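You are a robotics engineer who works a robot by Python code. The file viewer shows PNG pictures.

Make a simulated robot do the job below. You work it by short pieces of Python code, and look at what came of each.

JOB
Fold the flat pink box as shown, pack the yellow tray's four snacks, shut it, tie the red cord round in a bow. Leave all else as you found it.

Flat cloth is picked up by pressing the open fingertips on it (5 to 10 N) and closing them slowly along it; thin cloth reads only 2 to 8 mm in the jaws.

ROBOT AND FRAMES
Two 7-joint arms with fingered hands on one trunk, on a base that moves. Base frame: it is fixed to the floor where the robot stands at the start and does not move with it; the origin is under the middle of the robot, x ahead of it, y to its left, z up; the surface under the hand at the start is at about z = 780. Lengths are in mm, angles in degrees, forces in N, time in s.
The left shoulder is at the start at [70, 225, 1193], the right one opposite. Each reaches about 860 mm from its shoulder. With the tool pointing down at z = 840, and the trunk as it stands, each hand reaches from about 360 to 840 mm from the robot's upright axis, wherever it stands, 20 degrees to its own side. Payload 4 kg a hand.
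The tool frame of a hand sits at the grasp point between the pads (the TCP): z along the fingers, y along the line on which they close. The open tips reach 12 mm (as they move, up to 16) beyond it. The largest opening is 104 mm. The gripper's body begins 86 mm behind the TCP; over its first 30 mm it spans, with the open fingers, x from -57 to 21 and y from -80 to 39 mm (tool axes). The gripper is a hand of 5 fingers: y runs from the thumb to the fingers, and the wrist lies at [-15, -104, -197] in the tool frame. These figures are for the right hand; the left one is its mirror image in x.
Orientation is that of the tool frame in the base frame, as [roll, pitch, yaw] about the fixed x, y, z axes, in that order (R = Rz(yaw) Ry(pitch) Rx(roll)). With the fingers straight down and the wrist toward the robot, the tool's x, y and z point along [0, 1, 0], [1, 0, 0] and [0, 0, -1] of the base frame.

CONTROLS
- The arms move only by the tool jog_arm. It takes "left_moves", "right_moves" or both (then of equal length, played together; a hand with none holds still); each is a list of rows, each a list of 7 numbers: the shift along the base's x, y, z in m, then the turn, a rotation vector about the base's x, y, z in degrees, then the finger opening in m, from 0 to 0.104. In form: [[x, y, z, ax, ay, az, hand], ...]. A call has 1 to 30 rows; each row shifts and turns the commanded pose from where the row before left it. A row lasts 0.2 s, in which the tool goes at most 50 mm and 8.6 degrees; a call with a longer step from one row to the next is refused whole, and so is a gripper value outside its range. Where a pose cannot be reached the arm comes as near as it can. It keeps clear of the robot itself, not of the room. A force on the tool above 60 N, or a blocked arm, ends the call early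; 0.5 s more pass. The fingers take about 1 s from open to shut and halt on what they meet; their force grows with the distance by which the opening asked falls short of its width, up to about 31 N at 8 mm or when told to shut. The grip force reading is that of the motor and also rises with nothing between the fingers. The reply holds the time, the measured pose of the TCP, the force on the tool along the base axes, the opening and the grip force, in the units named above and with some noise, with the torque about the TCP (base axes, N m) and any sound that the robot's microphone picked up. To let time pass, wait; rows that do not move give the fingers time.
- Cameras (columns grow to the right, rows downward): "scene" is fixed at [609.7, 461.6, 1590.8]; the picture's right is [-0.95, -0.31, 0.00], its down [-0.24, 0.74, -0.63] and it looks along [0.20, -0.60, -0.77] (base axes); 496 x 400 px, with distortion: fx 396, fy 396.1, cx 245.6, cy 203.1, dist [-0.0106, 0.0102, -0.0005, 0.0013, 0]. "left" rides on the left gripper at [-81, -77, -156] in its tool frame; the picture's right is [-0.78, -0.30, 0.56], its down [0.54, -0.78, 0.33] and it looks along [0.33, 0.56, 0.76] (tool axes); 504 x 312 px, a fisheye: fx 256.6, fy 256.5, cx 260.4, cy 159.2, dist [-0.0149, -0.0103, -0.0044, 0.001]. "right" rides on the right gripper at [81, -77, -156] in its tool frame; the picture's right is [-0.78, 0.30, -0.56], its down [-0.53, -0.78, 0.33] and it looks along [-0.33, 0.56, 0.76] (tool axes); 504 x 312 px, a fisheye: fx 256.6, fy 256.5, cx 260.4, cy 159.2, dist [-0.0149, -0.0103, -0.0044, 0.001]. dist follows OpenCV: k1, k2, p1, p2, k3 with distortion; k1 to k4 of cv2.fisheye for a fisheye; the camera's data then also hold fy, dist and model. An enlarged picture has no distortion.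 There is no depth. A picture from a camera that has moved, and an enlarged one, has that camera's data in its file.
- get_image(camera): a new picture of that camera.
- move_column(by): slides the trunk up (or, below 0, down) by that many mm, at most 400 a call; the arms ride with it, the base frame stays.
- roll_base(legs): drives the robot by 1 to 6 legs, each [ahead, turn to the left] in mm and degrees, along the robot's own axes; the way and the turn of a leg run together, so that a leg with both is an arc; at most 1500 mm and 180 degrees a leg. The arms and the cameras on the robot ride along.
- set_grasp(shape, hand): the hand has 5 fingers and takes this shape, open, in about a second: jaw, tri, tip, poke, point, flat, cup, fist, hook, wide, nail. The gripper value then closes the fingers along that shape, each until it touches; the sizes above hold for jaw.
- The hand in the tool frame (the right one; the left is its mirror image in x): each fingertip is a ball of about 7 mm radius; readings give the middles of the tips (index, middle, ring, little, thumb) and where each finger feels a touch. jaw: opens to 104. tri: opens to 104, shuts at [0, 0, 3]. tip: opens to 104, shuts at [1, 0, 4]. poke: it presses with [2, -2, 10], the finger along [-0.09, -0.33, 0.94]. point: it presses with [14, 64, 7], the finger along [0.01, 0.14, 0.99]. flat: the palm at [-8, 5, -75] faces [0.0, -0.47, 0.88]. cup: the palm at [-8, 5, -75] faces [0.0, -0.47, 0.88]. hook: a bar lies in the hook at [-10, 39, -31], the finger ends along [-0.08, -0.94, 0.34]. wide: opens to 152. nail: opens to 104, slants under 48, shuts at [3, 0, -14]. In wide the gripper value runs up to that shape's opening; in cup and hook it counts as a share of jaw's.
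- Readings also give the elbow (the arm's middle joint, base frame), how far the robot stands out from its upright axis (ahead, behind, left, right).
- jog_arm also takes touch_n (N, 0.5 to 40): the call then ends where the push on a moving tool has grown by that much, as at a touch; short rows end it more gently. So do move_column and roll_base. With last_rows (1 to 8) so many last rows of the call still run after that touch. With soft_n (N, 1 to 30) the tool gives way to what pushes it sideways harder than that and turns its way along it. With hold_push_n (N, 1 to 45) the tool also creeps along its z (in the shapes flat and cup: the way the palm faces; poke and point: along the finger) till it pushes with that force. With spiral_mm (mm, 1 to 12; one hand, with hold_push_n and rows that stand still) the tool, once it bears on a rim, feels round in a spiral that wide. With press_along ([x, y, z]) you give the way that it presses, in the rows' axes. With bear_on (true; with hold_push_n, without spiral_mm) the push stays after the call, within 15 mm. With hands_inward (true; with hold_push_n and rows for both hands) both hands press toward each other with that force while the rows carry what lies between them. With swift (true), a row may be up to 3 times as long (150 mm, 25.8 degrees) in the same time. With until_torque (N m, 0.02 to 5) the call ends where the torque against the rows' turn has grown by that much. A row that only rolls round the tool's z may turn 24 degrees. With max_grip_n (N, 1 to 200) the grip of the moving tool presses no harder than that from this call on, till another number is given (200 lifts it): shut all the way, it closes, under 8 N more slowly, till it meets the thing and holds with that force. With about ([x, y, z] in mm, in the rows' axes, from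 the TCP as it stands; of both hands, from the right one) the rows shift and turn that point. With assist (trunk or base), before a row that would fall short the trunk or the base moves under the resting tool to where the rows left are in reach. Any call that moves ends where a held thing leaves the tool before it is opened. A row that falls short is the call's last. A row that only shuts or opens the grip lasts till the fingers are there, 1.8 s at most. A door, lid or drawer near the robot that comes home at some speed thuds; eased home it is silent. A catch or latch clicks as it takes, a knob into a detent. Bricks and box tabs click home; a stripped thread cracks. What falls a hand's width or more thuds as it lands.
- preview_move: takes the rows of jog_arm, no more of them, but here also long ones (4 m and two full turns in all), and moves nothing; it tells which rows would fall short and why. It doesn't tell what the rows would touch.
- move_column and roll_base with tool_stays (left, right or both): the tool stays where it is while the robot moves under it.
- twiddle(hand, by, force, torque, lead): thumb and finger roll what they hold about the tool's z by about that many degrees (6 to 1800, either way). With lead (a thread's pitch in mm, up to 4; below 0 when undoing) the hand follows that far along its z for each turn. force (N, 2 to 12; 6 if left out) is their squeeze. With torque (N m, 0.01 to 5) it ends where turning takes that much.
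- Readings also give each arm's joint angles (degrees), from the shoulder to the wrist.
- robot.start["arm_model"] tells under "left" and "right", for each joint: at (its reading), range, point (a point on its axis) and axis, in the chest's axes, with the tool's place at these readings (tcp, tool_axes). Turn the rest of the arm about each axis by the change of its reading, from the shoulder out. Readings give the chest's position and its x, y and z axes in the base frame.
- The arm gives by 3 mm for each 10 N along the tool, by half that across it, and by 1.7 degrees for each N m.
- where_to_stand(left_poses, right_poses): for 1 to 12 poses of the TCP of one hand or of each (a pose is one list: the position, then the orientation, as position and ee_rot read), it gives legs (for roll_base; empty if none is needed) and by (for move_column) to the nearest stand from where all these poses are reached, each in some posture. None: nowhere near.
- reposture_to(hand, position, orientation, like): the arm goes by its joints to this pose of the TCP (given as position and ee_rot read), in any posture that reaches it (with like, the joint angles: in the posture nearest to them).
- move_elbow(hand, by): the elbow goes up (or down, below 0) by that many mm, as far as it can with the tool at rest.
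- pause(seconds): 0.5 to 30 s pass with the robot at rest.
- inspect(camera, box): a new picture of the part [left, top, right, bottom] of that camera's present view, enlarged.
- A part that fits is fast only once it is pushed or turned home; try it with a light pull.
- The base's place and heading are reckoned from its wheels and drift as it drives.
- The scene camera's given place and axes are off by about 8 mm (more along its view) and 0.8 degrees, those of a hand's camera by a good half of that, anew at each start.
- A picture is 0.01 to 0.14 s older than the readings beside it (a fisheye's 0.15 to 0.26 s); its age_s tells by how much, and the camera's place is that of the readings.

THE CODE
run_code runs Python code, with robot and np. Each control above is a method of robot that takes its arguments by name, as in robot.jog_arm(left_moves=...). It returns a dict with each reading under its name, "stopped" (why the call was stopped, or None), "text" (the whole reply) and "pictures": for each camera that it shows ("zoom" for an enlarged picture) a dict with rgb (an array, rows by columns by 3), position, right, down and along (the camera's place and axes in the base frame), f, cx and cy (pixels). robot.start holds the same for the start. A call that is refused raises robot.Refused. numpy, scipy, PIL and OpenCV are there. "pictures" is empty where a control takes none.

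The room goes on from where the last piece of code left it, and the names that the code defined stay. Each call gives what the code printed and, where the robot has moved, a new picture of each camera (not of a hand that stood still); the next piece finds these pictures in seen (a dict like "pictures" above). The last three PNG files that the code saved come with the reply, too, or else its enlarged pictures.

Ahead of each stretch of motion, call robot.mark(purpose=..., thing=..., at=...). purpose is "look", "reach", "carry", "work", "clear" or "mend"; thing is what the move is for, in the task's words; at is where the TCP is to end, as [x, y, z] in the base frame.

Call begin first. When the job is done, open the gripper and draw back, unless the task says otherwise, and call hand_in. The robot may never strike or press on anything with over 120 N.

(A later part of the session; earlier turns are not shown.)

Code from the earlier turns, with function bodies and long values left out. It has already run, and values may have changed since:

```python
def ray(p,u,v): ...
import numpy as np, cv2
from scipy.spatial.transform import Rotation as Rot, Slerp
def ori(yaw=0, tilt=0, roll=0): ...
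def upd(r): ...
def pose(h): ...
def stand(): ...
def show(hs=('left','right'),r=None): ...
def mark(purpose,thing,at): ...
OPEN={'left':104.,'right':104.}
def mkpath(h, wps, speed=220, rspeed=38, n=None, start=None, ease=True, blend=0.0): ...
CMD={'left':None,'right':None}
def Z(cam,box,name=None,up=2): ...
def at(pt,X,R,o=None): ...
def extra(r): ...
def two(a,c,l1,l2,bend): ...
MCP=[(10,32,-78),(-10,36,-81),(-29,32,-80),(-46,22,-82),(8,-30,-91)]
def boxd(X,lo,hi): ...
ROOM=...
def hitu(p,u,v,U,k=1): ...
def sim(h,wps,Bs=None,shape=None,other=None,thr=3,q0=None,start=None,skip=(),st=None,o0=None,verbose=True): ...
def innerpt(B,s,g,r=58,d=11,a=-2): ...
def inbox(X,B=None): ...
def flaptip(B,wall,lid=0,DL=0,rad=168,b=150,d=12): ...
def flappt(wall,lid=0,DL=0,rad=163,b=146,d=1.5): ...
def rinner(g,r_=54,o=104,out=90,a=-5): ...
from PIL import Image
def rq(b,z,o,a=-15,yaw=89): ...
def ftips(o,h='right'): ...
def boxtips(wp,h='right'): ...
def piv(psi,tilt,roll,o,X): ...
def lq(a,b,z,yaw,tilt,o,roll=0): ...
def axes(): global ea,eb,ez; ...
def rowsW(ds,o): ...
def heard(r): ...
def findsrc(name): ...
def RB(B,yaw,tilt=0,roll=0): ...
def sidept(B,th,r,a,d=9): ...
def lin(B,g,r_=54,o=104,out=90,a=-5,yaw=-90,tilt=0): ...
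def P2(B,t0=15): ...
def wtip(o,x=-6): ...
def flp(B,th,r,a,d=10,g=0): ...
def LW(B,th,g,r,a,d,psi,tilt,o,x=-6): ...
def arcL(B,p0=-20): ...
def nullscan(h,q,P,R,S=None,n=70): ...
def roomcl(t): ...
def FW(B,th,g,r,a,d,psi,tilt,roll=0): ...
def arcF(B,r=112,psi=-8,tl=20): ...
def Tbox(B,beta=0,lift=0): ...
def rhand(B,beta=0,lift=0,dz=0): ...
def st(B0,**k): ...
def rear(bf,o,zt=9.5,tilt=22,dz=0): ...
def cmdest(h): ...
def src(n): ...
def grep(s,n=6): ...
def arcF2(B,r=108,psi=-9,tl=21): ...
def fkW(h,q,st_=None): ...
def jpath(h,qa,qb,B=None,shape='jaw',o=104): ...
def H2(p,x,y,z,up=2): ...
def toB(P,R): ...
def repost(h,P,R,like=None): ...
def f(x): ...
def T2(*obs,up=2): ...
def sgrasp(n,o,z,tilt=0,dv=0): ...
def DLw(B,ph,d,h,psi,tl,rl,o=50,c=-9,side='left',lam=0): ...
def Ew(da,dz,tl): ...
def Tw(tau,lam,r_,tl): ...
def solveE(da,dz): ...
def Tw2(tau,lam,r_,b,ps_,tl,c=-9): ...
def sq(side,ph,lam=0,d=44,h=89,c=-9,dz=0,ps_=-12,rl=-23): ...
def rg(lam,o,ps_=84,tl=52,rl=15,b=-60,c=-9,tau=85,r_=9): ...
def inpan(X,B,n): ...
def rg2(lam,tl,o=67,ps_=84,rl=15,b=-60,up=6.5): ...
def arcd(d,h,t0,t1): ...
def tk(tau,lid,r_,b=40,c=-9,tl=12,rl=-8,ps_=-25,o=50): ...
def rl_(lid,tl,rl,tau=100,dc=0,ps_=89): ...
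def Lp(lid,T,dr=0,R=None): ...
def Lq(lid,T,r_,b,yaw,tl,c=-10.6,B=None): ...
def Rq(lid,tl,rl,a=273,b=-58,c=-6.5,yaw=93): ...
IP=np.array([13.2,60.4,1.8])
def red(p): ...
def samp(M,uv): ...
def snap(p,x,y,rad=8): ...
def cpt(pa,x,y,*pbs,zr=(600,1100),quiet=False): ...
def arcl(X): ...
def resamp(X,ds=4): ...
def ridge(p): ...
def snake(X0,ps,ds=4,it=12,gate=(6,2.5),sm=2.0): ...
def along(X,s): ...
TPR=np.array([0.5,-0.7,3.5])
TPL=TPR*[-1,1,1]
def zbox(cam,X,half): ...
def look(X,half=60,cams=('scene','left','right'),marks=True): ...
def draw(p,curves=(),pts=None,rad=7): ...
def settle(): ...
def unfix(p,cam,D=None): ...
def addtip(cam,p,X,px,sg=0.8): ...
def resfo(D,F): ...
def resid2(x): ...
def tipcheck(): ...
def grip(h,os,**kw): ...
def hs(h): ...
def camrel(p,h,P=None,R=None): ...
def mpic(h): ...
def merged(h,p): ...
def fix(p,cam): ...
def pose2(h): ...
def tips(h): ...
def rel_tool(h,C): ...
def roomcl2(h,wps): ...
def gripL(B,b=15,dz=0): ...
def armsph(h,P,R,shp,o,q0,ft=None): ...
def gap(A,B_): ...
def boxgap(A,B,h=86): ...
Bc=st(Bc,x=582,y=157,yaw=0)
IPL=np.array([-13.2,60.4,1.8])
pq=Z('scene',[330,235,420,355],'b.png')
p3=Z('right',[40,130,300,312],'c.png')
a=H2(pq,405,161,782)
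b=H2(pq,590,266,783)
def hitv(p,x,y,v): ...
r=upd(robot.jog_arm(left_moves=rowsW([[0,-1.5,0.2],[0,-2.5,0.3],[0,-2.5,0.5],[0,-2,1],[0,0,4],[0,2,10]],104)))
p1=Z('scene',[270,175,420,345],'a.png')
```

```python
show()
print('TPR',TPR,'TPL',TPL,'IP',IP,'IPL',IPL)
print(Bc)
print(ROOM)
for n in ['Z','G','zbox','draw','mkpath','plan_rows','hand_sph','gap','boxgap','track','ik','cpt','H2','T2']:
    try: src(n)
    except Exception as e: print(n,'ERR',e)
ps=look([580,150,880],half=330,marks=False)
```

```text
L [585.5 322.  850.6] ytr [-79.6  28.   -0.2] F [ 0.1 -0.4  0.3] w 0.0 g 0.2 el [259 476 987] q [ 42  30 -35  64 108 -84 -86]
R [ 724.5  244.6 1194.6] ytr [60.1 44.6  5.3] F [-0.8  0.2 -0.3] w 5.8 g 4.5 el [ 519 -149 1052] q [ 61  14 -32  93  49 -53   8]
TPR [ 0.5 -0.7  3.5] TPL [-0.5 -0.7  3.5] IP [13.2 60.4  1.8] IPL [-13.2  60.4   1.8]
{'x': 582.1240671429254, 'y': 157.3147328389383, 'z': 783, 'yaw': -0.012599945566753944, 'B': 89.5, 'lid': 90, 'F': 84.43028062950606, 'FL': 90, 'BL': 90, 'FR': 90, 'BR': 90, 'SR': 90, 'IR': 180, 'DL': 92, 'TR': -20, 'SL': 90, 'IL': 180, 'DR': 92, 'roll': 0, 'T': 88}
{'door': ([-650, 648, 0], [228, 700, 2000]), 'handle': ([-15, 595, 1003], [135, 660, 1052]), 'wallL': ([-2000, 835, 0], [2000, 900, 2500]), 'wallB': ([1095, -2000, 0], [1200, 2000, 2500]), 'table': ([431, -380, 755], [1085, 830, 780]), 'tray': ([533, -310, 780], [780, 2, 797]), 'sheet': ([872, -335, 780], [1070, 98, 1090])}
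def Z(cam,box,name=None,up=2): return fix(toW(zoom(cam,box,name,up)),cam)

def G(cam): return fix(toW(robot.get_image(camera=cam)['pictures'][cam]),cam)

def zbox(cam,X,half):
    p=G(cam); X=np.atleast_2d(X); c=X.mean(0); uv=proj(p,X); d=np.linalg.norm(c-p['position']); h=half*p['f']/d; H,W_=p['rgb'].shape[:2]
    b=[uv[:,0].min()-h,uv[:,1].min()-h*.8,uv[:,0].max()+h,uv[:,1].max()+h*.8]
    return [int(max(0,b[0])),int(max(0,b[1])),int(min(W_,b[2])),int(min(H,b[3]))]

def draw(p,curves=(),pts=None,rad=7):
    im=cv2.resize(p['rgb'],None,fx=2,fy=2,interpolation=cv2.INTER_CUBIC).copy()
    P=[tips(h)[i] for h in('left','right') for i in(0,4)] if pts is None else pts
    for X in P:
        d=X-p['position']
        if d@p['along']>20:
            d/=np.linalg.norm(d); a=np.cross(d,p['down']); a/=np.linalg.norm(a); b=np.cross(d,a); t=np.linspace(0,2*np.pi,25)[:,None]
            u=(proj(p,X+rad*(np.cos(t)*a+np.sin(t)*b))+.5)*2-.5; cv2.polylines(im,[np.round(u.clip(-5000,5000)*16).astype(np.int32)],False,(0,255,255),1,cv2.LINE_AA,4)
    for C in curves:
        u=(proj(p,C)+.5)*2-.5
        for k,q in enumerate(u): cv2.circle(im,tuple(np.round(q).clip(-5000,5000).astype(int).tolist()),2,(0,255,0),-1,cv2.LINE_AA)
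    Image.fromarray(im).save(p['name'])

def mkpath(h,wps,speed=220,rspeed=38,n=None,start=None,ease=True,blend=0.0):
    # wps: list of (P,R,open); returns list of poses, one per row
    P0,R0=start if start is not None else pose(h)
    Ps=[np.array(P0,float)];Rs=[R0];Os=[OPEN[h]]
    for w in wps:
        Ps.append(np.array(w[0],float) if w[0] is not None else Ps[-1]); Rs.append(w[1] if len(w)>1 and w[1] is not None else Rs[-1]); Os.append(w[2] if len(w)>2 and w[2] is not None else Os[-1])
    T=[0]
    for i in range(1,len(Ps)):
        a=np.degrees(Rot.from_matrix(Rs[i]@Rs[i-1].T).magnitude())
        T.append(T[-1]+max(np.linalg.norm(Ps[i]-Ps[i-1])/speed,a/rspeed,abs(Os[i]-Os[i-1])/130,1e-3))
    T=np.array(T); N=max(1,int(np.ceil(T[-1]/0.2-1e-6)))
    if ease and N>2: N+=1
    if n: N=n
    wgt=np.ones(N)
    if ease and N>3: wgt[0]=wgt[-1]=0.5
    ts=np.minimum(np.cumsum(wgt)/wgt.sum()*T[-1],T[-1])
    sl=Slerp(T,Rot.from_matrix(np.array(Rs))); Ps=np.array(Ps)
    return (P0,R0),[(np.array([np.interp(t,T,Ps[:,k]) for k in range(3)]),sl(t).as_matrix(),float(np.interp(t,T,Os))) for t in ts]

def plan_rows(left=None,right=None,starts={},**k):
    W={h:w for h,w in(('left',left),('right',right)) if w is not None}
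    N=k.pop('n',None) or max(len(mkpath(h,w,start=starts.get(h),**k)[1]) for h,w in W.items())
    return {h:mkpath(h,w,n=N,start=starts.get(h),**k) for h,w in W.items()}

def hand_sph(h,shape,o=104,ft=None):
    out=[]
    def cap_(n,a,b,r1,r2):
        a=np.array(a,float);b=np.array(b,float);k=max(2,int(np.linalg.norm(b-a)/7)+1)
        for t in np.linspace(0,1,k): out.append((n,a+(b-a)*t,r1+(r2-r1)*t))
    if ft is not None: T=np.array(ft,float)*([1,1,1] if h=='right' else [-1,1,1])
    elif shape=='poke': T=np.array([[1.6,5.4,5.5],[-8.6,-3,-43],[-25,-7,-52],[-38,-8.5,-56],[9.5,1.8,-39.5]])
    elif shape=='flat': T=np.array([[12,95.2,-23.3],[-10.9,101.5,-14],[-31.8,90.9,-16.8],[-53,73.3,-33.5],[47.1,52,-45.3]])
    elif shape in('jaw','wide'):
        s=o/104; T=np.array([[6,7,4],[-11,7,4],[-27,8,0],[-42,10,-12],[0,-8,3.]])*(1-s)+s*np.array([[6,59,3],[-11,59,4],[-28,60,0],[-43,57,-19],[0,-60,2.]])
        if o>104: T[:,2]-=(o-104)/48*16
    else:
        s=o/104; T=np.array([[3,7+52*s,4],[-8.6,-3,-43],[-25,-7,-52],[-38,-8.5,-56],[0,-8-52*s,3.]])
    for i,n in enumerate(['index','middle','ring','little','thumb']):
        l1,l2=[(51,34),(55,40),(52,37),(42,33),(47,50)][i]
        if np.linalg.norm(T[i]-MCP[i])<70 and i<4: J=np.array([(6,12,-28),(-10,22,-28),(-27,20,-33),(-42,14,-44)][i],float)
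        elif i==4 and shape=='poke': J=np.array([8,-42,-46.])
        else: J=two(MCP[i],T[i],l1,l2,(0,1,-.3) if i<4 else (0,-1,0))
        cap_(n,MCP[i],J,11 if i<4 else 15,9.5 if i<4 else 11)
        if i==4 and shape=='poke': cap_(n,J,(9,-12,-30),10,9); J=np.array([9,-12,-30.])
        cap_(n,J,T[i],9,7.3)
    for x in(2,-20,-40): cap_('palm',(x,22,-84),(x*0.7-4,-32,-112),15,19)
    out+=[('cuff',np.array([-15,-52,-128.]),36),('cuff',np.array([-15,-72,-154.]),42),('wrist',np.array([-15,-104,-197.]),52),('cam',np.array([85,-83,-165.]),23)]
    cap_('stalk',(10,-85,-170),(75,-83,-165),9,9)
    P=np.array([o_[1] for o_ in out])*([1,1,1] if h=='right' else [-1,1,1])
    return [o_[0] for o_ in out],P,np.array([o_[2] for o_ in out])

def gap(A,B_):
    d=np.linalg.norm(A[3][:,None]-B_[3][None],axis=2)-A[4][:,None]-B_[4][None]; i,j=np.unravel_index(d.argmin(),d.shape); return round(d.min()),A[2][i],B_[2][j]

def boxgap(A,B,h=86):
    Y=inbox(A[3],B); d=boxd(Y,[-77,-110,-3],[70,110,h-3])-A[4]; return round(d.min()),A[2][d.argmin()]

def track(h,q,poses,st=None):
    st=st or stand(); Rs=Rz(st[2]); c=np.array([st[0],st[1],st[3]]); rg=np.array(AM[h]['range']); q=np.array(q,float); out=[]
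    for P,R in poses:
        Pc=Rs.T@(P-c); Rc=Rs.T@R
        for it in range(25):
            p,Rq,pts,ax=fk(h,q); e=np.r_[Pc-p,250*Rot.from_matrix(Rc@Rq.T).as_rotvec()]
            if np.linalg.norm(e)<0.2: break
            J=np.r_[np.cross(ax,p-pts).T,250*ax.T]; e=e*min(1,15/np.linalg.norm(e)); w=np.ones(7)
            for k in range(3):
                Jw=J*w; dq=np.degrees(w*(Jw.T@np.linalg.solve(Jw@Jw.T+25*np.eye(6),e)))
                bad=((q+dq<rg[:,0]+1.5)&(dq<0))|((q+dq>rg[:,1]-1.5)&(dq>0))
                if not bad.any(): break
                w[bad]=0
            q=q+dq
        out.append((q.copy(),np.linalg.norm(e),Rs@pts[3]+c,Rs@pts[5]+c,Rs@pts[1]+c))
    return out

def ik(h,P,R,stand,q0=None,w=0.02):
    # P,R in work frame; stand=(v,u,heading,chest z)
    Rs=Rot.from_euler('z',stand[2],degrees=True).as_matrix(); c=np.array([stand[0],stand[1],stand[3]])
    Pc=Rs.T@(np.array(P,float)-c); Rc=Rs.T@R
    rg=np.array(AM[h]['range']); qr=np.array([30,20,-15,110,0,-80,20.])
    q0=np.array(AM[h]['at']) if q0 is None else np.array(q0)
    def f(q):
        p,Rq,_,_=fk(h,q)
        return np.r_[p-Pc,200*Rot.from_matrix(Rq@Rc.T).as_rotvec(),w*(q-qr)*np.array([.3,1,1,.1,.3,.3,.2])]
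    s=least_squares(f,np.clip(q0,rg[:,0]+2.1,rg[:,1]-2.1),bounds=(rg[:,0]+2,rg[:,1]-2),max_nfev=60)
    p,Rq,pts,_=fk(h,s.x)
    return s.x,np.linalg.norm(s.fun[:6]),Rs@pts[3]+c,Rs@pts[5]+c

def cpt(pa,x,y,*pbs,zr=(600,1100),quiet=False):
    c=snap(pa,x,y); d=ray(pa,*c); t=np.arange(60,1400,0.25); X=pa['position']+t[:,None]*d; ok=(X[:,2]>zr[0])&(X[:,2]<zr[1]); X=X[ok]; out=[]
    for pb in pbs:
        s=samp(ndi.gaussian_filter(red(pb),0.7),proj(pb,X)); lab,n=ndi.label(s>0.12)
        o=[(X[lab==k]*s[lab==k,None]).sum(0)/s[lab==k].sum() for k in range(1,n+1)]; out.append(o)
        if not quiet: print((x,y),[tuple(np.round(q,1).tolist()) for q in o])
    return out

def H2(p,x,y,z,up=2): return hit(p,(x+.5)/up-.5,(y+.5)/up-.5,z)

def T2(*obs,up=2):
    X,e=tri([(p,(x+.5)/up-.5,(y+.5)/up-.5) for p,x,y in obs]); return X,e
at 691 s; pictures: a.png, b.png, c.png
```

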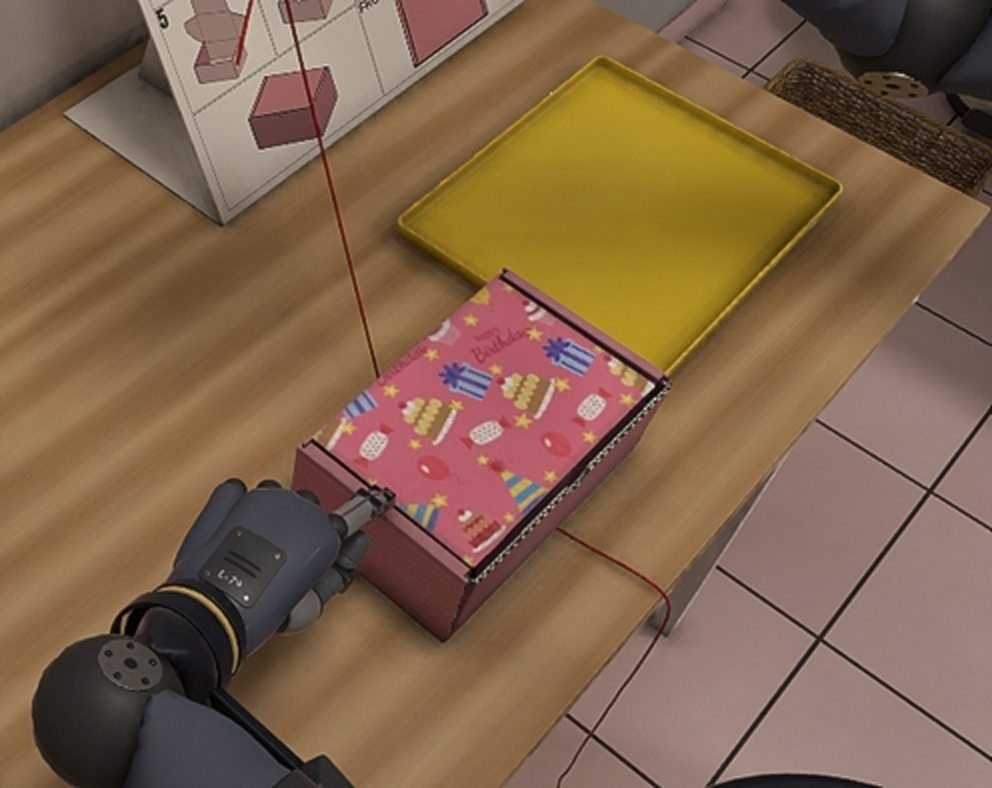

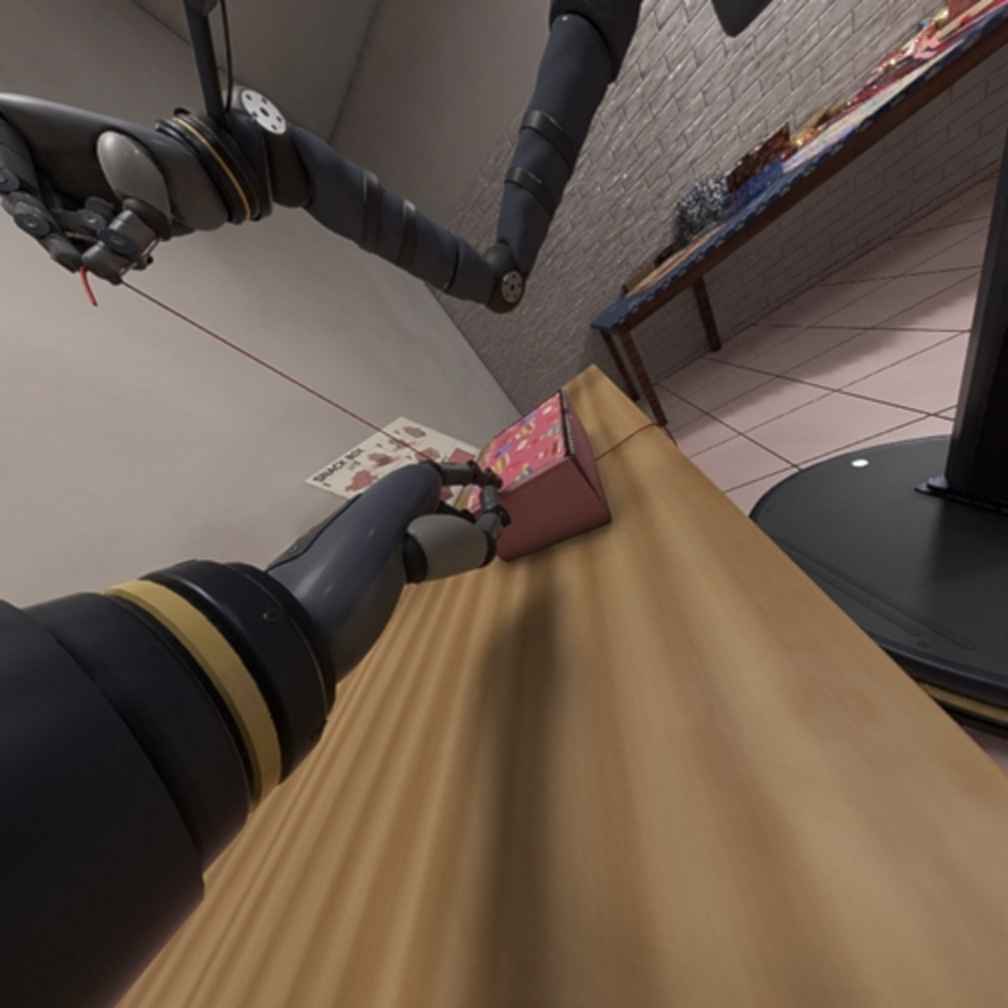

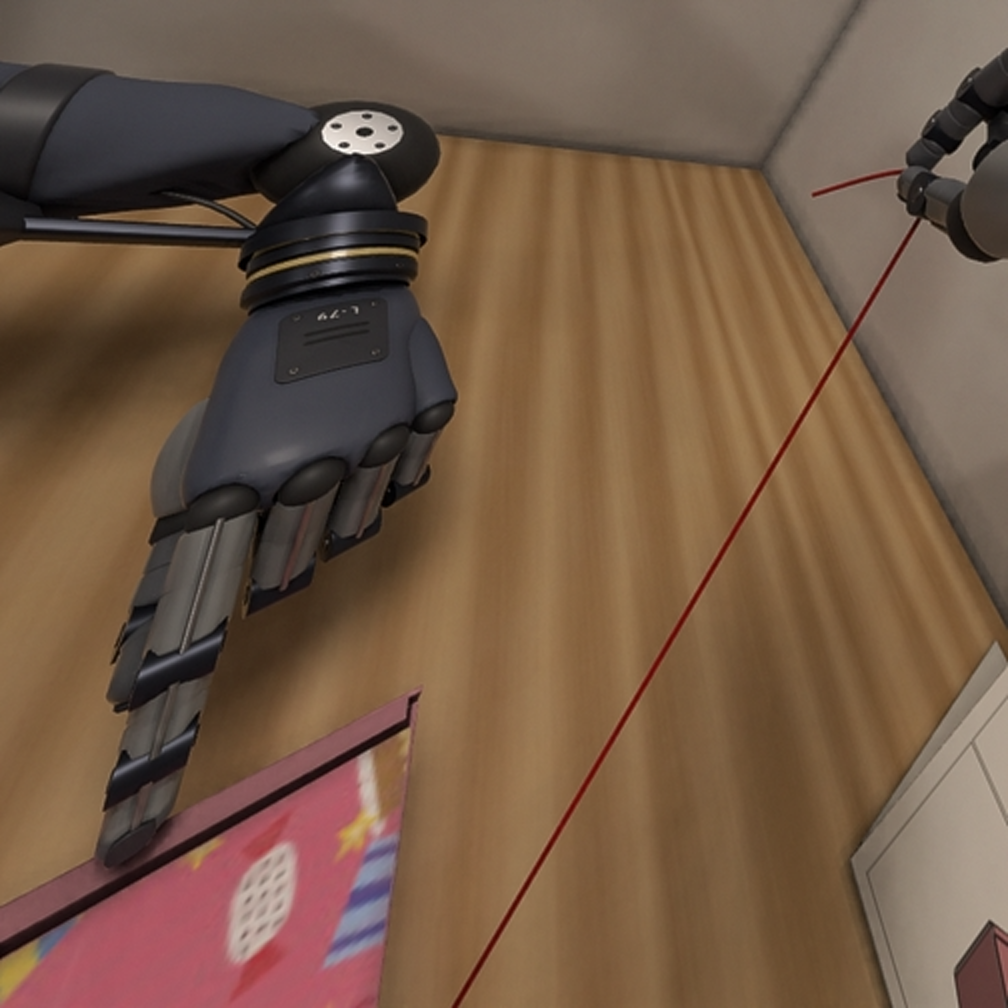

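```python
import time, copy
from scipy.linalg import cholesky_banded, cho_solve_banded
from scipy.spatial import cKDTree
def _n(a): return np.sqrt((a*a).sum(-1))
def _cr(a,b): return np.stack([a[...,1]*b[...,2]-a[...,2]*b[...,1],a[...,2]*b[...,0]-a[...,0]*b[...,2],a[...,0]*b[...,1]-a[...,1]*b[...,0]],-1)
def segseg(p,d1,q,d2):
    r=p-q; a=(d1*d1).sum(1); e=(d2*d2).sum(1)+1e-9; f=(d2*r).sum(1); c=(d1*r).sum(1); b=(d1*d2).sum(1); den=a*e-b*b
    s=np.clip((b*f-c*e)/(den+1e-9*a*e+1e-12),0,1); t=np.clip((b*s+f)/e,0,1); s=np.clip((b*t-c)/a,0,1); t=np.clip((b*s+f)/e,0,1)
    return s,t,r+s[:,None]*d1-t[:,None]*d2
def skew(t):
    S=np.zeros(t.shape[:-1]+(3,3)); S[...,0,1]=-t[...,2];S[...,0,2]=t[...,1];S[...,1,0]=t[...,2];S[...,1,2]=-t[...,0];S[...,2,0]=-t[...,1];S[...,2,1]=t[...,0]; return S
def hcaps(h,o):
    s=o/104; T=np.array([[0.5,6.5+52*s,4],[-8.6,-3,-43],[-25,-7,-52],[-38,-8.5,-56],[0.5,-7.9-52*s,3.]]); C=[]
    for i in range(5):
        l1,l2=[(51,34),(55,40),(52,37),(42,33),(47,50)][i]
        J=np.array([(6,12,-28),(-10,22,-28),(-27,20,-33),(-42,14,-44)][i],float) if i in(1,2,3) else two(MCP[i],T[i],l1,l2,(0,1,-.3) if i<4 else (0,-1,0))
        C+=[(MCP[i],J,10 if i<4 else 13),(J,T[i],7.6)]
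    for x in(2,-20,-40): C.append(((x,22,-84),(x*0.7-4,-32,-112),17))
    C.append(((-15,-52,-128),(-15,-104,-197),42))
    m=np.array([1,1,1] if h=='right' else [-1,1,1.])
    return np.array([c[0] for c in C],float)*m,np.array([c[1] for c in C],float)*m,np.array([c[2] for c in C],float)
_HC={}
def hcw(h,H):
    k=(h,round(H[2]*2)/2)
    if k not in _HC: _HC[k]=hcaps(*k)
    a,b,r=_HC[k]; return H[0]+a@H[1].T,H[0]+b@H[1].T,r
BLO=np.array([506,47,700.]); BHI=np.array([651,267,866.])
SOL=[(BLO,BHI),(np.array([433,-380,755.]),np.array([1085,830,780.]))]
def _edges():
    E=[]; l,h=BLO,BHI; c=[(l[0],l[1]),(h[0],l[1]),(h[0],h[1]),(l[0],h[1])]
    for k in range(4): E+=[((*c[k],h[2]),(*c[(k+1)%4],h[2])),((*c[k],780),(*c[k],h[2]))]
    E.append(((433,-380,780),(433,830,780))); return np.array(E,float)
EDG=_edges()
class Rod:
    def __init__(s,XF,XK,l=6.,Lg=40.,mu=0.6,mus=0.6,ky=0.07):
        # XF, XK run from root to tip; index 0 = F tip
        XF=resamp(XF,l); XK=resamp(XK,l); s.x=np.r_[XF[::-1],XK]; s.nF=len(XF); n=s.n=len(s.x); e=np.diff(s.x,axis=0); s.l=_n(e); s.l0=l
        t=e/s.l[:,None]; m=np.cross(t[0],[.3,.8,.5]); M=[]
        for k in range(n-1): m=m-t[k]*(m@t[k]); m/=np.linalg.norm(m); M.append(m)
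        s.m=np.array(M); s.w0=np.zeros((n-2,3)); s.v=np.zeros((n,3)); s.T=np.zeros(n-1); s.EI=Lg**3; s.mu=mu; s.mus=mus; s.ky=ky; s.c=1.; s.r=1.25
        s.kb=np.full(n-2,s.EI/l); s.kb[s.nF-2:s.nF]=0
        s.fix=[(k,s.x[k].copy(),s.x[k+1].copy(),s.m[k].copy()) for k in(s.nF-2,s.nF)]; s.H={}; s.pin={}; s.act={}; s.steps=0; s.F={}
        def ix(base,k):
            a,b=np.tril_indices(k); return a,b,((a-b)[None]*(4*n)+base[:,None]+b[None]).ravel()
        s.ib=ix(4*np.arange(n-2),11); s.a7,s.b7=np.tril_indices(7)
    def idx(s,st_,d,frm='tip'):
        k=int(round(d/s.l0-.5))
        return (k if st_=='F' else s.n-2-k) if frm=='tip' else (s.nF-2-k if st_=='F' else s.nF+k)
    def grab(s,h,k):
        P,R,o=s.H[h]; tp=TPR if h=='right' else TPL; a,b=(s.x[k]-P)@R,(s.x[k+1]-P)@R; d=b-a; off=(a+b)/2-tp; d0=d/_n(d); d[1]=0; d*=s.l[k]/_n(d); m=s.m[k]@R; m-=d*(m@d)/(d@d); m/=_n(m)
        s.pin[h]=[k,tp-d/2,tp+d/2,m]; return off,d0
    def step(s,Hn=None):
        x=s.x; n=s.n; e=x[1:]-x[:-1]; ln=_n(e); t=e/ln[:,None]; m2=_cr(t,s.m); Q=np.stack([s.m,m2,t],2); Ho=s.H; Hn={**Ho,**(Hn or {})}
        w=Rot.from_matrix(Q[:-1].transpose(0,2,1)@Q[1:]).as_rotvec(); el=w-s.w0; a=_n(el[:,:2]); ex=np.maximum(0,1-s.ky*s.l0/(a+1e-9)); s.w0[:,:2]+=el[:,:2]*ex[:,None]; el=w-s.w0
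        ew=(((Q[:-1]+Q[1:])/2)@el[:,:,None])[:,:,0]; S=skew(t)/ln[:,None,None]
        J=np.zeros((n-2,3,11)); J[:,:,0:3]=S[:-1]; J[:,:,3]=-t[:-1]; J[:,:,4:7]=-S[:-1]-S[1:]; J[:,:,7]=t[1:]; J[:,:,8:11]=S[1:]
        Jt=J.transpose(0,2,1); Hb=(Jt@J)*s.kb[:,None,None]; N4=4*n
        AB=np.bincount(s.ib[2],Hb[:,s.ib[0],s.ib[1]].ravel(),11*N4); g=np.bincount((4*np.arange(n-2)[:,None]+np.arange(11)).ravel(),((Jt@ew[:,:,None])[:,:,0]*s.kb[:,None]).ravel(),N4)
        def seg(k,wa,wb,K,f):
            L=np.zeros((len(k),3,7)); i3=np.arange(3); L[:,i3,i3]=wa[:,None]; L[:,i3,4+i3]=wb[:,None]; Lt=L.transpose(0,2,1); Hs=Lt@K@L
            return np.bincount(((s.a7-s.b7)[None]*N4+4*k[:,None]+s.b7[None]).ravel(),Hs[:,s.a7,s.b7].ravel(),11*N4),np.bincount((4*k[:,None]+np.arange(7)).ravel(),(Lt@f[:,:,None]).ravel(),N4)
        ks=3e5; tt=t[:,:,None]*t[:,None]; I3=np.eye(3); ke=np.arange(n-1); one=np.ones(n-1)
        A_,g_=seg(ke,-one,one,ks*tt+(np.abs(s.T)/ln)[:,None,None]*(I3-tt),ks*(ln-s.l)[:,None]*t); AB+=A_; g+=g_
        g[2::4]+=s.l0; pins=[(k,a,b,m,1e7,None) for k,a,b,m in s.fix]
        for h,(k,a,b,m) in s.pin.items(): P,R,o=Hn[h]; pins.append((k,P+R@a,P+R@b,R@m,3e4,h))
        for k,a,b,m,kp,h in pins:
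            for j,y in((k,a),(k+1,b)): d=x[j]-y; d*=min(1,2.0/(_n(d)+1e-9)); AB[4*j:4*j+3]+=kp; g[4*j:4*j+3]+=kp*d
            AB[4*k+3]+=1e6; g[4*k+3]+=1e6*np.clip(-np.arctan2(m@m2[k],m@s.m[k]),-.1,.1)
        AB[3:N4:4]+=s.c*20
        ok=np.ones(n-1,bool); ok[s.nF-2:s.nF+1]=False; mid=(x[1:]+x[:-1])/2
        def lmin(k,sa,nv):
            return ~(((sa<=0)&(k>0)&((nv*t[np.maximum(k-1,0)]).sum(1)>.12))|((sa>=1)&(k<n-2)&((nv*t[np.minimum(k+1,n-2)]).sum(1)<.12*1e9)))
        CK=[];CS=[];CN=[];CG=[];CV=[];CI=[]
        for j,(lo,hi) in enumerate(SOL):
            q=np.clip(x,lo,hi); d=x-q; dd=_n(d); ins=dd<1e-6
            if ins.any():
                D=np.c_[x[ins]-lo,hi-x[ins]]; D[:,2]=1e3; f=D.argmin(1); d[ins]=np.r_[-I3,I3][f]; dd[ins]=-D.min(1)
            nv=d/(_n(d)[:,None]+1e-12); sel=dd<s.r+4; sel[s.nF-2:s.nF+2]=False; i=np.where(sel)[0]; k=np.minimum(i,n-2)
            CK.append(k);CS.append((i-k)*1.);CN.append(nv[i]);CG.append(dd[i]-s.r);CV.append(np.zeros((len(i),3)));CI.append(i+1000*j)
        ca=[EDG[:,0]];cb=[EDG[:,1]];cr=[np.zeros(len(EDG))];va=[EDG[:,0]*0];vb=[EDG[:,0]*0];own=[np.full(len(EDG),-99)]
        for h in Ho:
            a,b,r=hcw(h,Ho[h]); a2,b2,_=hcw(h,Hn[h]); ca.append(a);cb.append(b);cr.append(r);va.append(a2-a);vb.append(b2-b); o_=np.full(len(r),-99)
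            if h in s.pin: o_[[1,9]]=s.pin[h][0]
            own.append(o_)
        ca,cb,cr,va,vb,own=map(np.concatenate,(ca,cb,cr,va,vb,own)); dv=cb-ca
        u=np.clip(((mid@dv.T)-(ca*dv).sum(1))/(dv*dv).sum(1),0,1); D=_n(mid[:,None]-ca[None]-u[:,:,None]*dv[None])-cr
        k,j=np.where((D<s.l0/2+s.r+4)&ok[:,None]&(np.abs(ke[:,None]-own[None])>1))
        if len(k):
            sa,tb,d=segseg(x[k],e[k],ca[j],dv[j]); dd=_n(d); nv=d/(dd[:,None]+1e-12); kp=lmin(k,sa,nv)&((j>=len(EDG))|((sa>0)&(sa<1)))
            k,j,sa,tb,dd,nv=k[kp],j[kp],sa[kp],tb[kp],dd[kp],nv[kp]
            CK.append(k);CS.append(sa);CN.append(nv);CG.append(np.maximum(dd-cr[j]-s.r,-.7));CV.append(va[j]*(1-tb[:,None])+vb[j]*tb[:,None]);CI.append(k+1000*(j+2))
        CK,CS,CN,CG,CV,CI=map(np.concatenate,(CK,CS,CN,CG,CV,CI)); ne=len(CK)
        pr=cKDTree(mid).query_pairs(s.l0+2*s.r+4,output_type='ndarray'); pr=pr[(pr[:,1]-pr[:,0]>2)&ok[pr[:,0]]&ok[pr[:,1]]]; ka,kb=pr[:,0],pr[:,1]
        sa,sb,d=segseg(x[ka],e[ka],x[kb],e[kb]); dd=_n(d); nv=d/(dd[:,None]+1e-12); kp=(dd<2*s.r+4)&((lmin(ka,sa,nv)&lmin(kb,sb,-nv))|(dd<2*s.r-.3)); ka,kb,sa,sb,dd,nv=ka[kp],kb[kp],sa[kp],sb[kp],dd[kp],nv[kp]
        NN=np.r_[CN,nv]; GG=np.r_[CG,dd-2*s.r]; ID=np.r_[CI,100000+ka*1000+kb]; MU=np.r_[np.full(ne,s.mu),np.full(len(ka),s.mus)]; VV=np.r_[CV,np.zeros((len(ka),3))]; kc=1e5
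        def rel(v): return np.r_[v[CK]*(1-CS[:,None])+v[CK+1]*CS[:,None],v[ka]*(1-sa[:,None])+v[ka+1]*sa[:,None]-v[kb]*(1-sb[:,None])-v[kb+1]*sb[:,None]]-VV
        Nf=np.array([s.act.get(i,0.) for i in ID.tolist()]); act=(Nf>0)|(GG<0); uu=rel(s.v); nn=NN[:,:,None]*NN[:,None]; Ng=np.where(act&(Nf==0),np.r_[np.full(ne,3.),np.full(len(ka),np.median(Nf[ne:][Nf[ne:]>0]) if (Nf[ne:]>0).any() else 3.)],Nf)
        for it in range(9):
            ut=uu-NN*(uu*NN).sum(1)[:,None]; kt=np.minimum(MU*Ng/np.maximum(_n(ut),.004),1e6)*act; K=(kc*act)[:,None,None]*nn+kt[:,None,None]*(I3-nn); f=(kc*act*GG)[:,None]*NN-(K@VV[:,:,None])[:,:,0]
            i=np.where(act[:ne])[0]; A_,g_=seg(CK[i],1-CS[i],CS[i],K[i],f[i]); A=(AB+A_).reshape(11,N4); gg=g+g_
            for c in range(3): A[0,c::4]+=s.c
            i=np.where(act[ne:])[0]; cb_=cholesky_banded(A,lower=True,check_finite=False)
            if len(i):
                U=np.zeros((N4,len(i),3)); ar=np.arange(len(i))
                for kk,ww in((ka[i],1-sa[i]),(ka[i]+1,sa[i]),(kb[i],sb[i]-1),(kb[i]+1,-sb[i])):
                    for c in range(3): U[4*kk+c,ar,c]=ww
                U2=U.reshape(N4,-1); gg=gg+U2@f[ne+i].ravel(); Ks=np.sqrt(kc)*nn[ne+i]+np.sqrt(kt[ne+i])[:,None,None]*(I3-nn[ne+i]); U2=(U.transpose(1,0,2)@Ks).transpose(1,0,2).reshape(N4,-1)
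                Y=cho_solve_banded((cb_,True),np.c_[-gg,U2],check_finite=False); dq=Y[:,0]-Y[:,1:]@np.linalg.solve(np.eye(U2.shape[1])+U2.T@Y[:,1:],U2.T@Y[:,0])
            else: dq=cho_solve_banded((cb_,True),-gg,check_finite=False)
            dq=dq.reshape(n,4); dx=dq[:,:3]; uu=rel(dx); gp=GG+(uu*NN).sum(1); Nf=np.where(act,np.maximum(0,-kc*gp),0); a2=gp<0; Ng=np.where(a2,np.where(act,.5*Ng+.5*Nf,np.maximum(Ng,2.)),0); mx=_n(dx).max()
            ch=((a2&~act)&(gp<-.03)).sum(); act=a2
            if mx>3.5: s.c*=1.8
            elif it>=1 and ch==0: break
        if mx>3.5: dq=dq*3.5/mx; dx=dq[:,:3]
        s.c=max(.15,s.c*(.75 if mx<2.4 else 1.)); s.act=dict(zip(ID[Nf>0].tolist(),Nf[Nf>0].tolist()))
        s.T=.5*s.T+.5*ks*(ln-s.l+(t*(dx[1:]-dx[:-1])).sum(1)); s.T[s.nF-1]=0; s.x=x+dx; s.v=dx; e=s.x[1:]-s.x[:-1]; t2=e/_n(e)[:,None]
        m=s.m*np.cos(dq[:-1,3:])+m2*np.sin(dq[:-1,3:]); m=m-((m*t2).sum(1)/(1+(t*t2).sum(1)))[:,None]*(t+t2); m-=t2*(m*t2).sum(1)[:,None]; s.m=m/_n(m)[:,None]; s.H=Hn; s.steps+=1
        for h,(k,a,b,m) in s.pin.items(): P,R,o=Hn[h]; s.F[h]=3e4*_n(2*P+R@(a+b)-s.x[k]-s.x[k+1])
        return mx
    def relax(s,n=150,tol=.06):
        for i in range(n):
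            if s.step()<tol and s.c<.3: break
        return i
    def move(s,left=None,right=None,ds=1.5,fmax=4e4,rel=40):
        W={h:w for h,w in(('left',left),('right',right)) if w is not None}; pa={}
        def mk(h,n=None):
            sv=OPEN[h]; OPEN[h]=s.H[h][2]
            try: return mkpath(h,W[h],speed=ds*5,rspeed=ds*5,n=n,start=s.H[h][:2],ease=False)[1]
            finally: OPEN[h]=sv
        N=max(len(mk(h)) for h in W); pa={h:mk(h,N) for h in W}
        for i in range(N):
            s.step({h:pa[h][i] for h in W}); j=0
            while s.c>1.2 and j<4: s.step(); j+=1
            if any(s.F.get(h,0)>fmax for h in s.pin): print('taut at',i,'/',N,{h:np.round(s.H[h][0]) for h in W}); break
        if rel: s.relax(rel)
        return s
    def cp(s): return copy.deepcopy(s)
def view(rods,name='a.png',c=(570,150,880),sc=1.0,views=((0,90),(0,15),(-90,15)),W=440,H=440,hands=True):
    rods=rods if isinstance(rods,list) else [rods]; rows=[]
    for s in rods:
        ims=[]
        for az,elv in views:
            a,e_=np.radians([az,elv]); al=np.array([np.cos(a)*np.cos(e_),np.sin(a)*np.cos(e_),-np.sin(e_)]); rt=np.array([np.sin(a),-np.cos(a),0]); dn=np.cross(al,rt)
            im=np.full((H,W,3),255,np.uint8); pj=lambda X:tuple(np.round((np.array([(X-c)@rt,(X-c)@dn])*sc+[W/2,H/2])*8).astype(int).tolist())
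            for E in EDG: cv2.line(im,pj(E[0]),pj(E[1]),(150,150,150),1,cv2.LINE_AA,3)
            if hands:
                ov=im.copy()
                for h in s.H:
                    for p,q,r in zip(*hcw(h,s.H[h])): cv2.line(ov,pj(p),pj(q),(90,190,90) if h=='left' else (200,170,60),max(1,int(2*r*sc)),cv2.LINE_AA,3)
                im=cv2.addWeighted(im,.6,ov,.4,0)
            ks=[k for k in range(s.n-1) if k!=s.nF-1]; th=max(2,int(round(2.2*sc)))
            for k,f in sorted([(k,f) for k in ks for f in(0,.5)],key=lambda kf:-(s.x[kf[0]]+(kf[1]+.25)*(s.x[kf[0]+1]-s.x[kf[0]]))@al):
                d=s.x[k+1]-s.x[k]; p,q=s.x[k]+f*d,s.x[k]+(f+.5)*d; fr=(k/s.nF if k<s.nF else (s.n-k)/(s.n-s.nF)); col=(0,int(190*(1-fr)),230) if k<s.nF else (220,0,int(200*(1-fr)))
                d2=np.array([d@rt,d@dn]); nr=np.array([-d2[1],d2[0]])/(np.linalg.norm(d2)+1e-9)*(th/2+1.6)*8; P_,Q_=np.array(pj(p)),np.array(pj(q))
                cv2.fillConvexPoly(im,np.array([P_+nr,Q_+nr,Q_-nr,P_-nr]).astype(np.int32),(255,255,255),cv2.LINE_8,3); cv2.line(im,pj(p),pj(q),col,th,cv2.LINE_AA,3)
            cv2.rectangle(im,(0,0),(W-1,H-1),(0,0,0),1); ims.append(im)
        rows.append(np.hstack(ims))
    Image.fromarray(np.vstack(rows)).save(name)
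src('resamp'); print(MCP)
PR,RR=pose('right'); Xp=PR+RR@TPR; dK=RR@np.array([.65,0,.75])
XK=np.array([[640,156,781.3],[657,156,781.3],[664,158,790],Xp-dK*12,Xp,Xp+dK*54]); XF=np.array([[517,141,781.3],[440,131,782],[425,130,778],[418,130,760],[418,130,390]])
print(arcl(XK)[-1],arcl(XF)[-1])
r0=Rod(XF,XK); r0.H={'left':(*pose('left'),14),'right':(PR,RR,0)}; print(r0.grab('right',r0.idx('K',54)))
t0=time.time(); print(r0.relax(200),time.time()-t0,r0.F,r0.x[0]); view(r0,sc=.55,c=(570,150,830))
```

```text
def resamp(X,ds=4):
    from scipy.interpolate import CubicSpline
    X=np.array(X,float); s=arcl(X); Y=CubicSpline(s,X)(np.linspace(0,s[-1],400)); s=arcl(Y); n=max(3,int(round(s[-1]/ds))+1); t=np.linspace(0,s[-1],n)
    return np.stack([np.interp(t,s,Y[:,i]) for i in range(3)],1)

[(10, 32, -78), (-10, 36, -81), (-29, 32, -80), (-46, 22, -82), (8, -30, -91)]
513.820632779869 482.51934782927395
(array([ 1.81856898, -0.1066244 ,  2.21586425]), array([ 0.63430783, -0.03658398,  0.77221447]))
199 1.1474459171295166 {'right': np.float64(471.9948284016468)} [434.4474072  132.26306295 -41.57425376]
at 691 s; pictures: a.png
```

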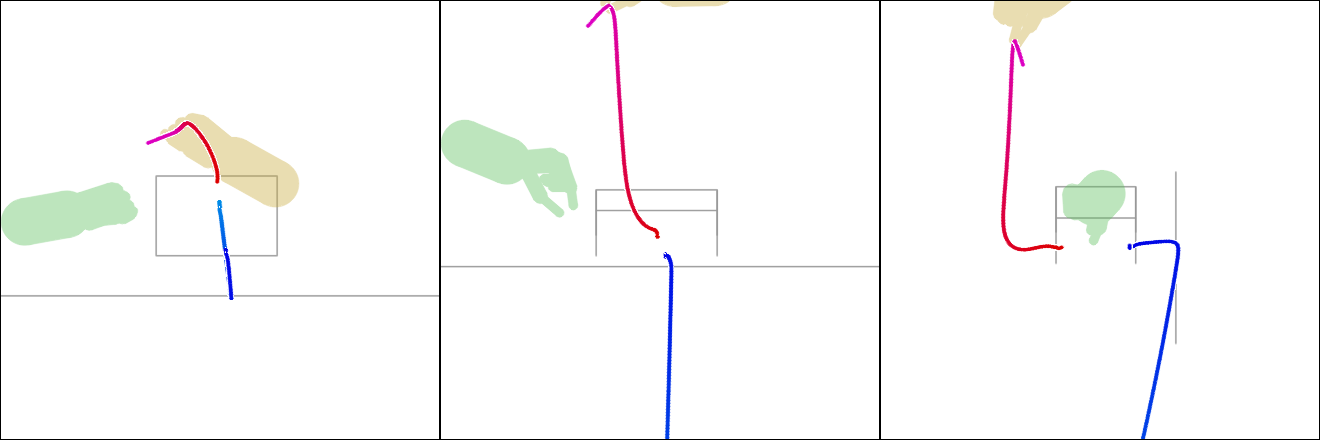

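```python
r0=Rod(XF,XK); print(r0.n,r0.nF,r0.x[0],r0.x[r0.nF-3:r0.nF+3],r0.x[:,2].min())
for i in range(12):
    mx=r0.step(); ln=_n(np.diff(r0.x,axis=0)); print(i,round(mx,2),round(r0.c,2),np.abs(ln-r0.l).max().round(3),np.abs(ln-r0.l).argmax(),r0.x[0].round(1),len(r0.act))
```

```text
316 220 [418. 130. 390.] [[513.31767688 139.03106035 771.25481853]
 [517.15289105 140.21979021 775.41641815]
 [517.         141.         781.3       ]
 [640.         156.         781.3       ]
 [645.50433909 155.40924741 779.05210708]
 [651.42764548 155.32383921 778.67132571]] 95.39226115794098
0 14.6 198.36 0.749 217 [418. 130. 390.] 9
1 6.73 39346.41 1.272 217 [418. 130. 390.] 13
2 3.35 39346.41 1.623 217 [418. 130. 390.] 15
3 0.96 29509.81 1.766 217 [418. 130. 390.] 15
4 0.3 22132.35 1.849 217 [418. 130. 390.] 15
5 0.12 16599.27 1.9 217 [418. 130. 390.] 14
6 0.13 12449.45 1.933 217 [418. 130. 390.] 13
7 0.15 9337.09 1.956 217 [418. 130. 390.] 11
8 0.15 7002.82 1.972 217 [418. 130. 390.] 11
9 0.15 5252.11 1.985 217 [418. 130. 390.] 11
10 0.13 3939.08 1.995 217 [418. 130. 390.] 11
11 0.1 2954.31 2.005 217 [418. 130. 390.] 11
at 691 s; pictures: none, as the robot has not moved
```

```python
def lin(X,ds=3.):
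    X=np.array(X,float); s_=arcl(X); t=np.linspace(0,s_[-1],int(round(s_[-1]/ds))+1); return np.stack([np.interp(t,s_,X[:,i]) for i in range(3)],1)
XK=lin([[640,156,781.3],[656,156,781.3],[664,158,788],[668,160,800],Xp-dK*14+[0,0,-12],Xp-dK*10,Xp,Xp+dK*54]); XF=lin([[517,141,781.3],[440,131,782],[425,130,779],[418,130,760],[418,130,385]])
print(arcl(XK)[-1],arcl(XF)[-1])
r0=Rod(XF,XK); r0.H={'left':(*pose('left'),14),'right':(PR,RR,0)}; print(r0.n,r0.grab('right',r0.idx('K',54)))
t0=time.time(); print(r0.relax(300),time.time()-t0,r0.F,r0.x[0]); view(r0,sc=.55,c=(570,150,830))
print(r0.x[r0.nF-30:r0.nF-10].round(0))
```

```text
511.1085883607428 488.1352601433545
168 (array([1.61688656e+00, 1.46321147e-03, 1.86393143e+00]), array([ 6.54694801e-01, -4.08157429e-04,  7.55893214e-01]))
32 0.21870112419128418 {'right': np.float64(426.35794656650063)} [420.97321397 129.26839175 382.3507786 ]
[[421. 129. 696.]
 [421. 129. 702.]
 [421. 129. 708.]
 [421. 129. 714.]
 [421. 129. 720.]
 [421. 129. 726.]
 [422. 129. 732.]
 [422. 129. 738.]
 [422. 129. 744.]
 [422. 129. 750.]
 [423. 129. 756.]
 [423. 129. 762.]
 [424. 130. 768.]
 [426. 130. 774.]
 [429. 130. 778.]
 [434. 131. 782.]
 [439. 131. 784.]
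 [445. 132. 784.]
 [451. 133. 784.]
 [457. 134. 784.]]
at 691 s; pictures: a.png
```

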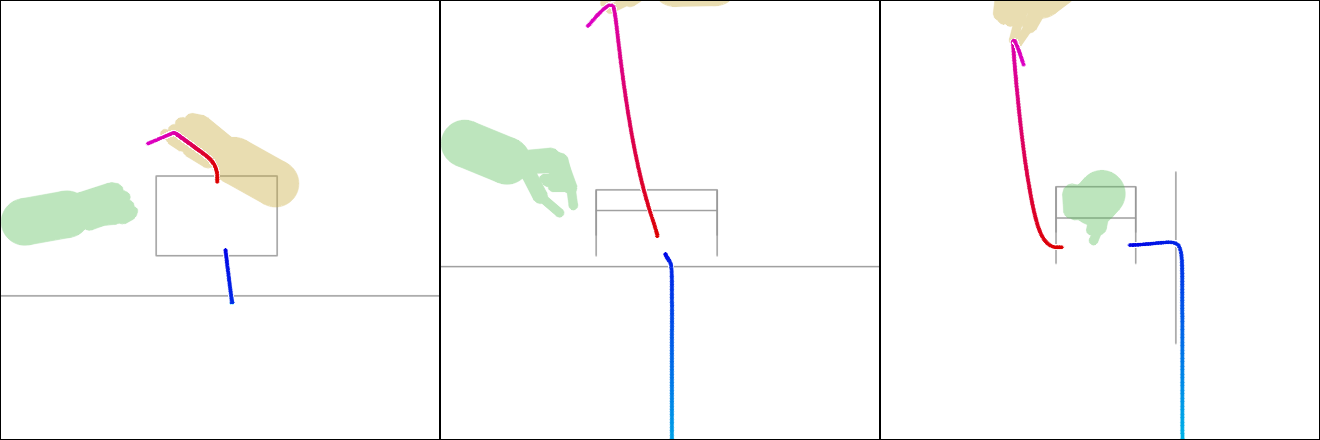

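```python
PL,RL=pose('left'); print(stand())
Bc2=None
for name,Rp,zp,mids in [
 ('A',ori(-20,35,-45),590,[((520,330,900),ori(-60,25,-10)),((410,230,850),ori(-35,25,-35)),((385,175,700),ori(-20,35,-45))]),
 ('A2',ori(-20,35,-45),540,[((520,330,900),ori(-60,25,-10)),((410,230,850),ori(-35,25,-35)),((385,175,700),ori(-20,35,-45))]),
 ('B',ori(-45,30,-40),570,[((520,320,900),ori(-70,25,-10)),((410,220,850),ori(-50,25,-30)),((385,175,700),ori(-45,30,-40))]),
 ('C',ori(-90,0,50),590,[((520,320,900),ori(-80,20,10)),((410,220,850),ori(-85,10,30)),((385,160,700),ori(-90,0,50))]),
 ('D',ori(0,45,-45),570,[((520,330,900),ori(-50,25,-10)),((410,230,850),ori(-20,30,-35)),((385,175,700),ori(0,45,-45))]),
 ]:
    Xl=np.array([419,130,zp]); print(name,'tail dir in tool',np.round(np.array([0,0,-1])@Rp,2))
    wps=[at(TPL,X,R,14) for X,R in mids]+[at(TPL,Xl-Rp[:,2]*25,Rp,14),at(TPL,Xl,Rp,14)]
    sim('left',wps,shape='tip',other=(PR,RR,0,'tip'),o0=14)
```

```text
(np.float64(93.60996972816807), np.float64(36.64455713324231), np.float64(15.525007618639371), np.float64(1193.1))
A tail dir in tool [ 0.71 -0.41  0.58]
  0 [521 331 903] q [ 28  47 -28  95 108 -66 -54] el [157 531 996]  upper-handle 10
  1 [411 232 853] q [ -4  55 -29 121  97 -30 -21] el [ 34 530 997]  upper-handle 5, fore-handle 19
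  2 [385 178 702] q [-27  20 -16  98 117 -30 -70] el [-49 339 906]  upper-handle 16, ring-table 1
  3 [410 152 606] q [-17   6 -13  70 121 -41 -88] el [ 19 283 873]  
  4 [419 133 592] q [-14   3 -13  64 121 -42 -92] el [ 37 269 869]  
A2 tail dir in tool [ 0.71 -0.41  0.58]
  0 [521 331 903] q [ 28  47 -28  95 108 -66 -54] el [157 531 996]  upper-handle 10
  1 [411 232 853] q [ -4  55 -29 121  97 -30 -21] el [ 34 530 997]  upper-handle 5, fore-handle 19
  2 [385 178 702] q [-27  20 -16  98 117 -30 -70] el [-49 339 906]  upper-handle 16, ring-table 1
  3 [410 152 556] q [ -9   2  -9  51 125 -49 -99] el [ 64 272 865]  
  4 [419 133 542] q [  -6   -1   -8   42  125  -51 -104] el [ 90 262 863]  
B tail dir in tool [ 0.64 -0.38  0.66]
  0 [521 321 903] q [ 33  43 -31  89 110 -76 -60] el [188 522 995]  upper-handle 33
  1 [411 222 853] q [  6  51 -32 116 102 -46 -33] el [ 70 524 981]  upper-handle 15, fore-handle 31
  2 [386 178 702] q [ -7  33 -32  92 112 -44 -60] el [ 38 434 912]  upper-handle 24, ring-table -11, little-table -11, middle-table -7, palm-table -15
  3 [421 151 589] q [  4  16 -31  56 115 -53 -82] el [115 357 874]  middle-table -6, palm-table 1
  4 [420 133 572] q [  5  12 -31  50 116 -53 -86] el [126 340 871]  
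C tail dir in tool [-0.77  0.    0.64]
  0 [520 321 904] q [ 32  45 -31  97 104 -74 -75] el [178 527 997]  upper-handle 23
  1 [409 220 853] q [  6  52 -35 132  69 -49 -68] el [ 68 527 985]  upper-handle 5, fore-handle 26
  2 [383 159 703] q [-14  37 -46 115  34 -20 -86] el [ -1 439 926]  upper-handle 20
  3 [397 129 609] q [ -4  29 -58  92  38  -6 -91] el [ 49 410 897]  
  4 [417 129 593] q [  1  28 -63  86  41  -3 -90] el [ 78 410 894]  
D tail dir in tool [ 0.71 -0.5   0.5 ]
  0 [520 331 903] q [ 22  50 -27 103 103 -56 -45] el [130 538 999]  upper-handle -1, fore-handle 19
  1 [410 233 852] q [-21  49 -19 129  64 -18   4] el [-26 489 978]  upper-handle -1, fore-handle 13
  2 [383 177 702] q [-25  26 -42  95  51  35   4] el [-47 370 914]  
  3 [399 145 584] q [-10  13 -53  56  42  52  19] el [ 42 316 871]  
  4 [417 132 572] q [ -6   9 -53  48  42  54  21] el [ 68 298 865]
at 691 s; pictures: none, as the robot has not moved
```

```python
def Lw(X,y,t,r,o=None): return at(TPL,X,ori(y,t,r),o)
def Rw(X,y,t,r,o=None): return at(TPR,X,ori(y,t,r),o)
def place(s,h,k,R,o=0):
    X=(s.x[k]+s.x[k+1])/2; s.H[h]=at(TPL if h=='left' else TPR,X,R,o); off,d=s.grab(h,k); print(h,'grab at',X.round(0),'tip dir in tool',(d if k>=s.nF else -d).round(2))
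def rlse(s,h,o=20):
    s.pin.pop(h); s.F.pop(h,None); P,R,_=s.H[h]; s.H[h]=(P,R,3); s.move(**{h:[(P,R,o)]},ds=3,rel=30)
XK=lin([[640,156,781.3],[654,156,781.3],[660,158,788],[663,160,800],Xp-dK*12+[0,0,-10],Xp-dK*8,Xp,Xp+dK*54]); print(arcl(XK)[-1])
r0=Rod(XF,XK); r0.H={'right':(PR,RR,0)}; r0.grab('right',r0.idx('K',54)); r0.relax(300)
t0=time.time(); r1=r0.cp(); place(r1,'left',r1.idx('F',185),ori(-25,20,-50)); S=[]
r1.move(left=[Lw((395,150,760),-30,20,-45),Lw((420,150,900),-45,15,-30),Lw((490,130,1020),-70,15,-20)]); S.append(r1.cp())
r1.move(left=[Lw((560,70,960),-90,15,-10),Lw((585,35,890),-100,20,-10)]); S.append(r1.cp())
rlse(r1,'left'); r1.move(left=[Lw((570,120,980),-80,20,-10)]); S.append(r1.cp())
print(time.time()-t0,r1.steps); view(S,sc=.9,c=(560,120,860))
```

```text
505.16321331250094
left grab at [421. 129. 566.] tip dir in tool [ 0.77 -0.22  0.6 ]
4.064471960067749 639
at 691 s; pictures: a.png
```

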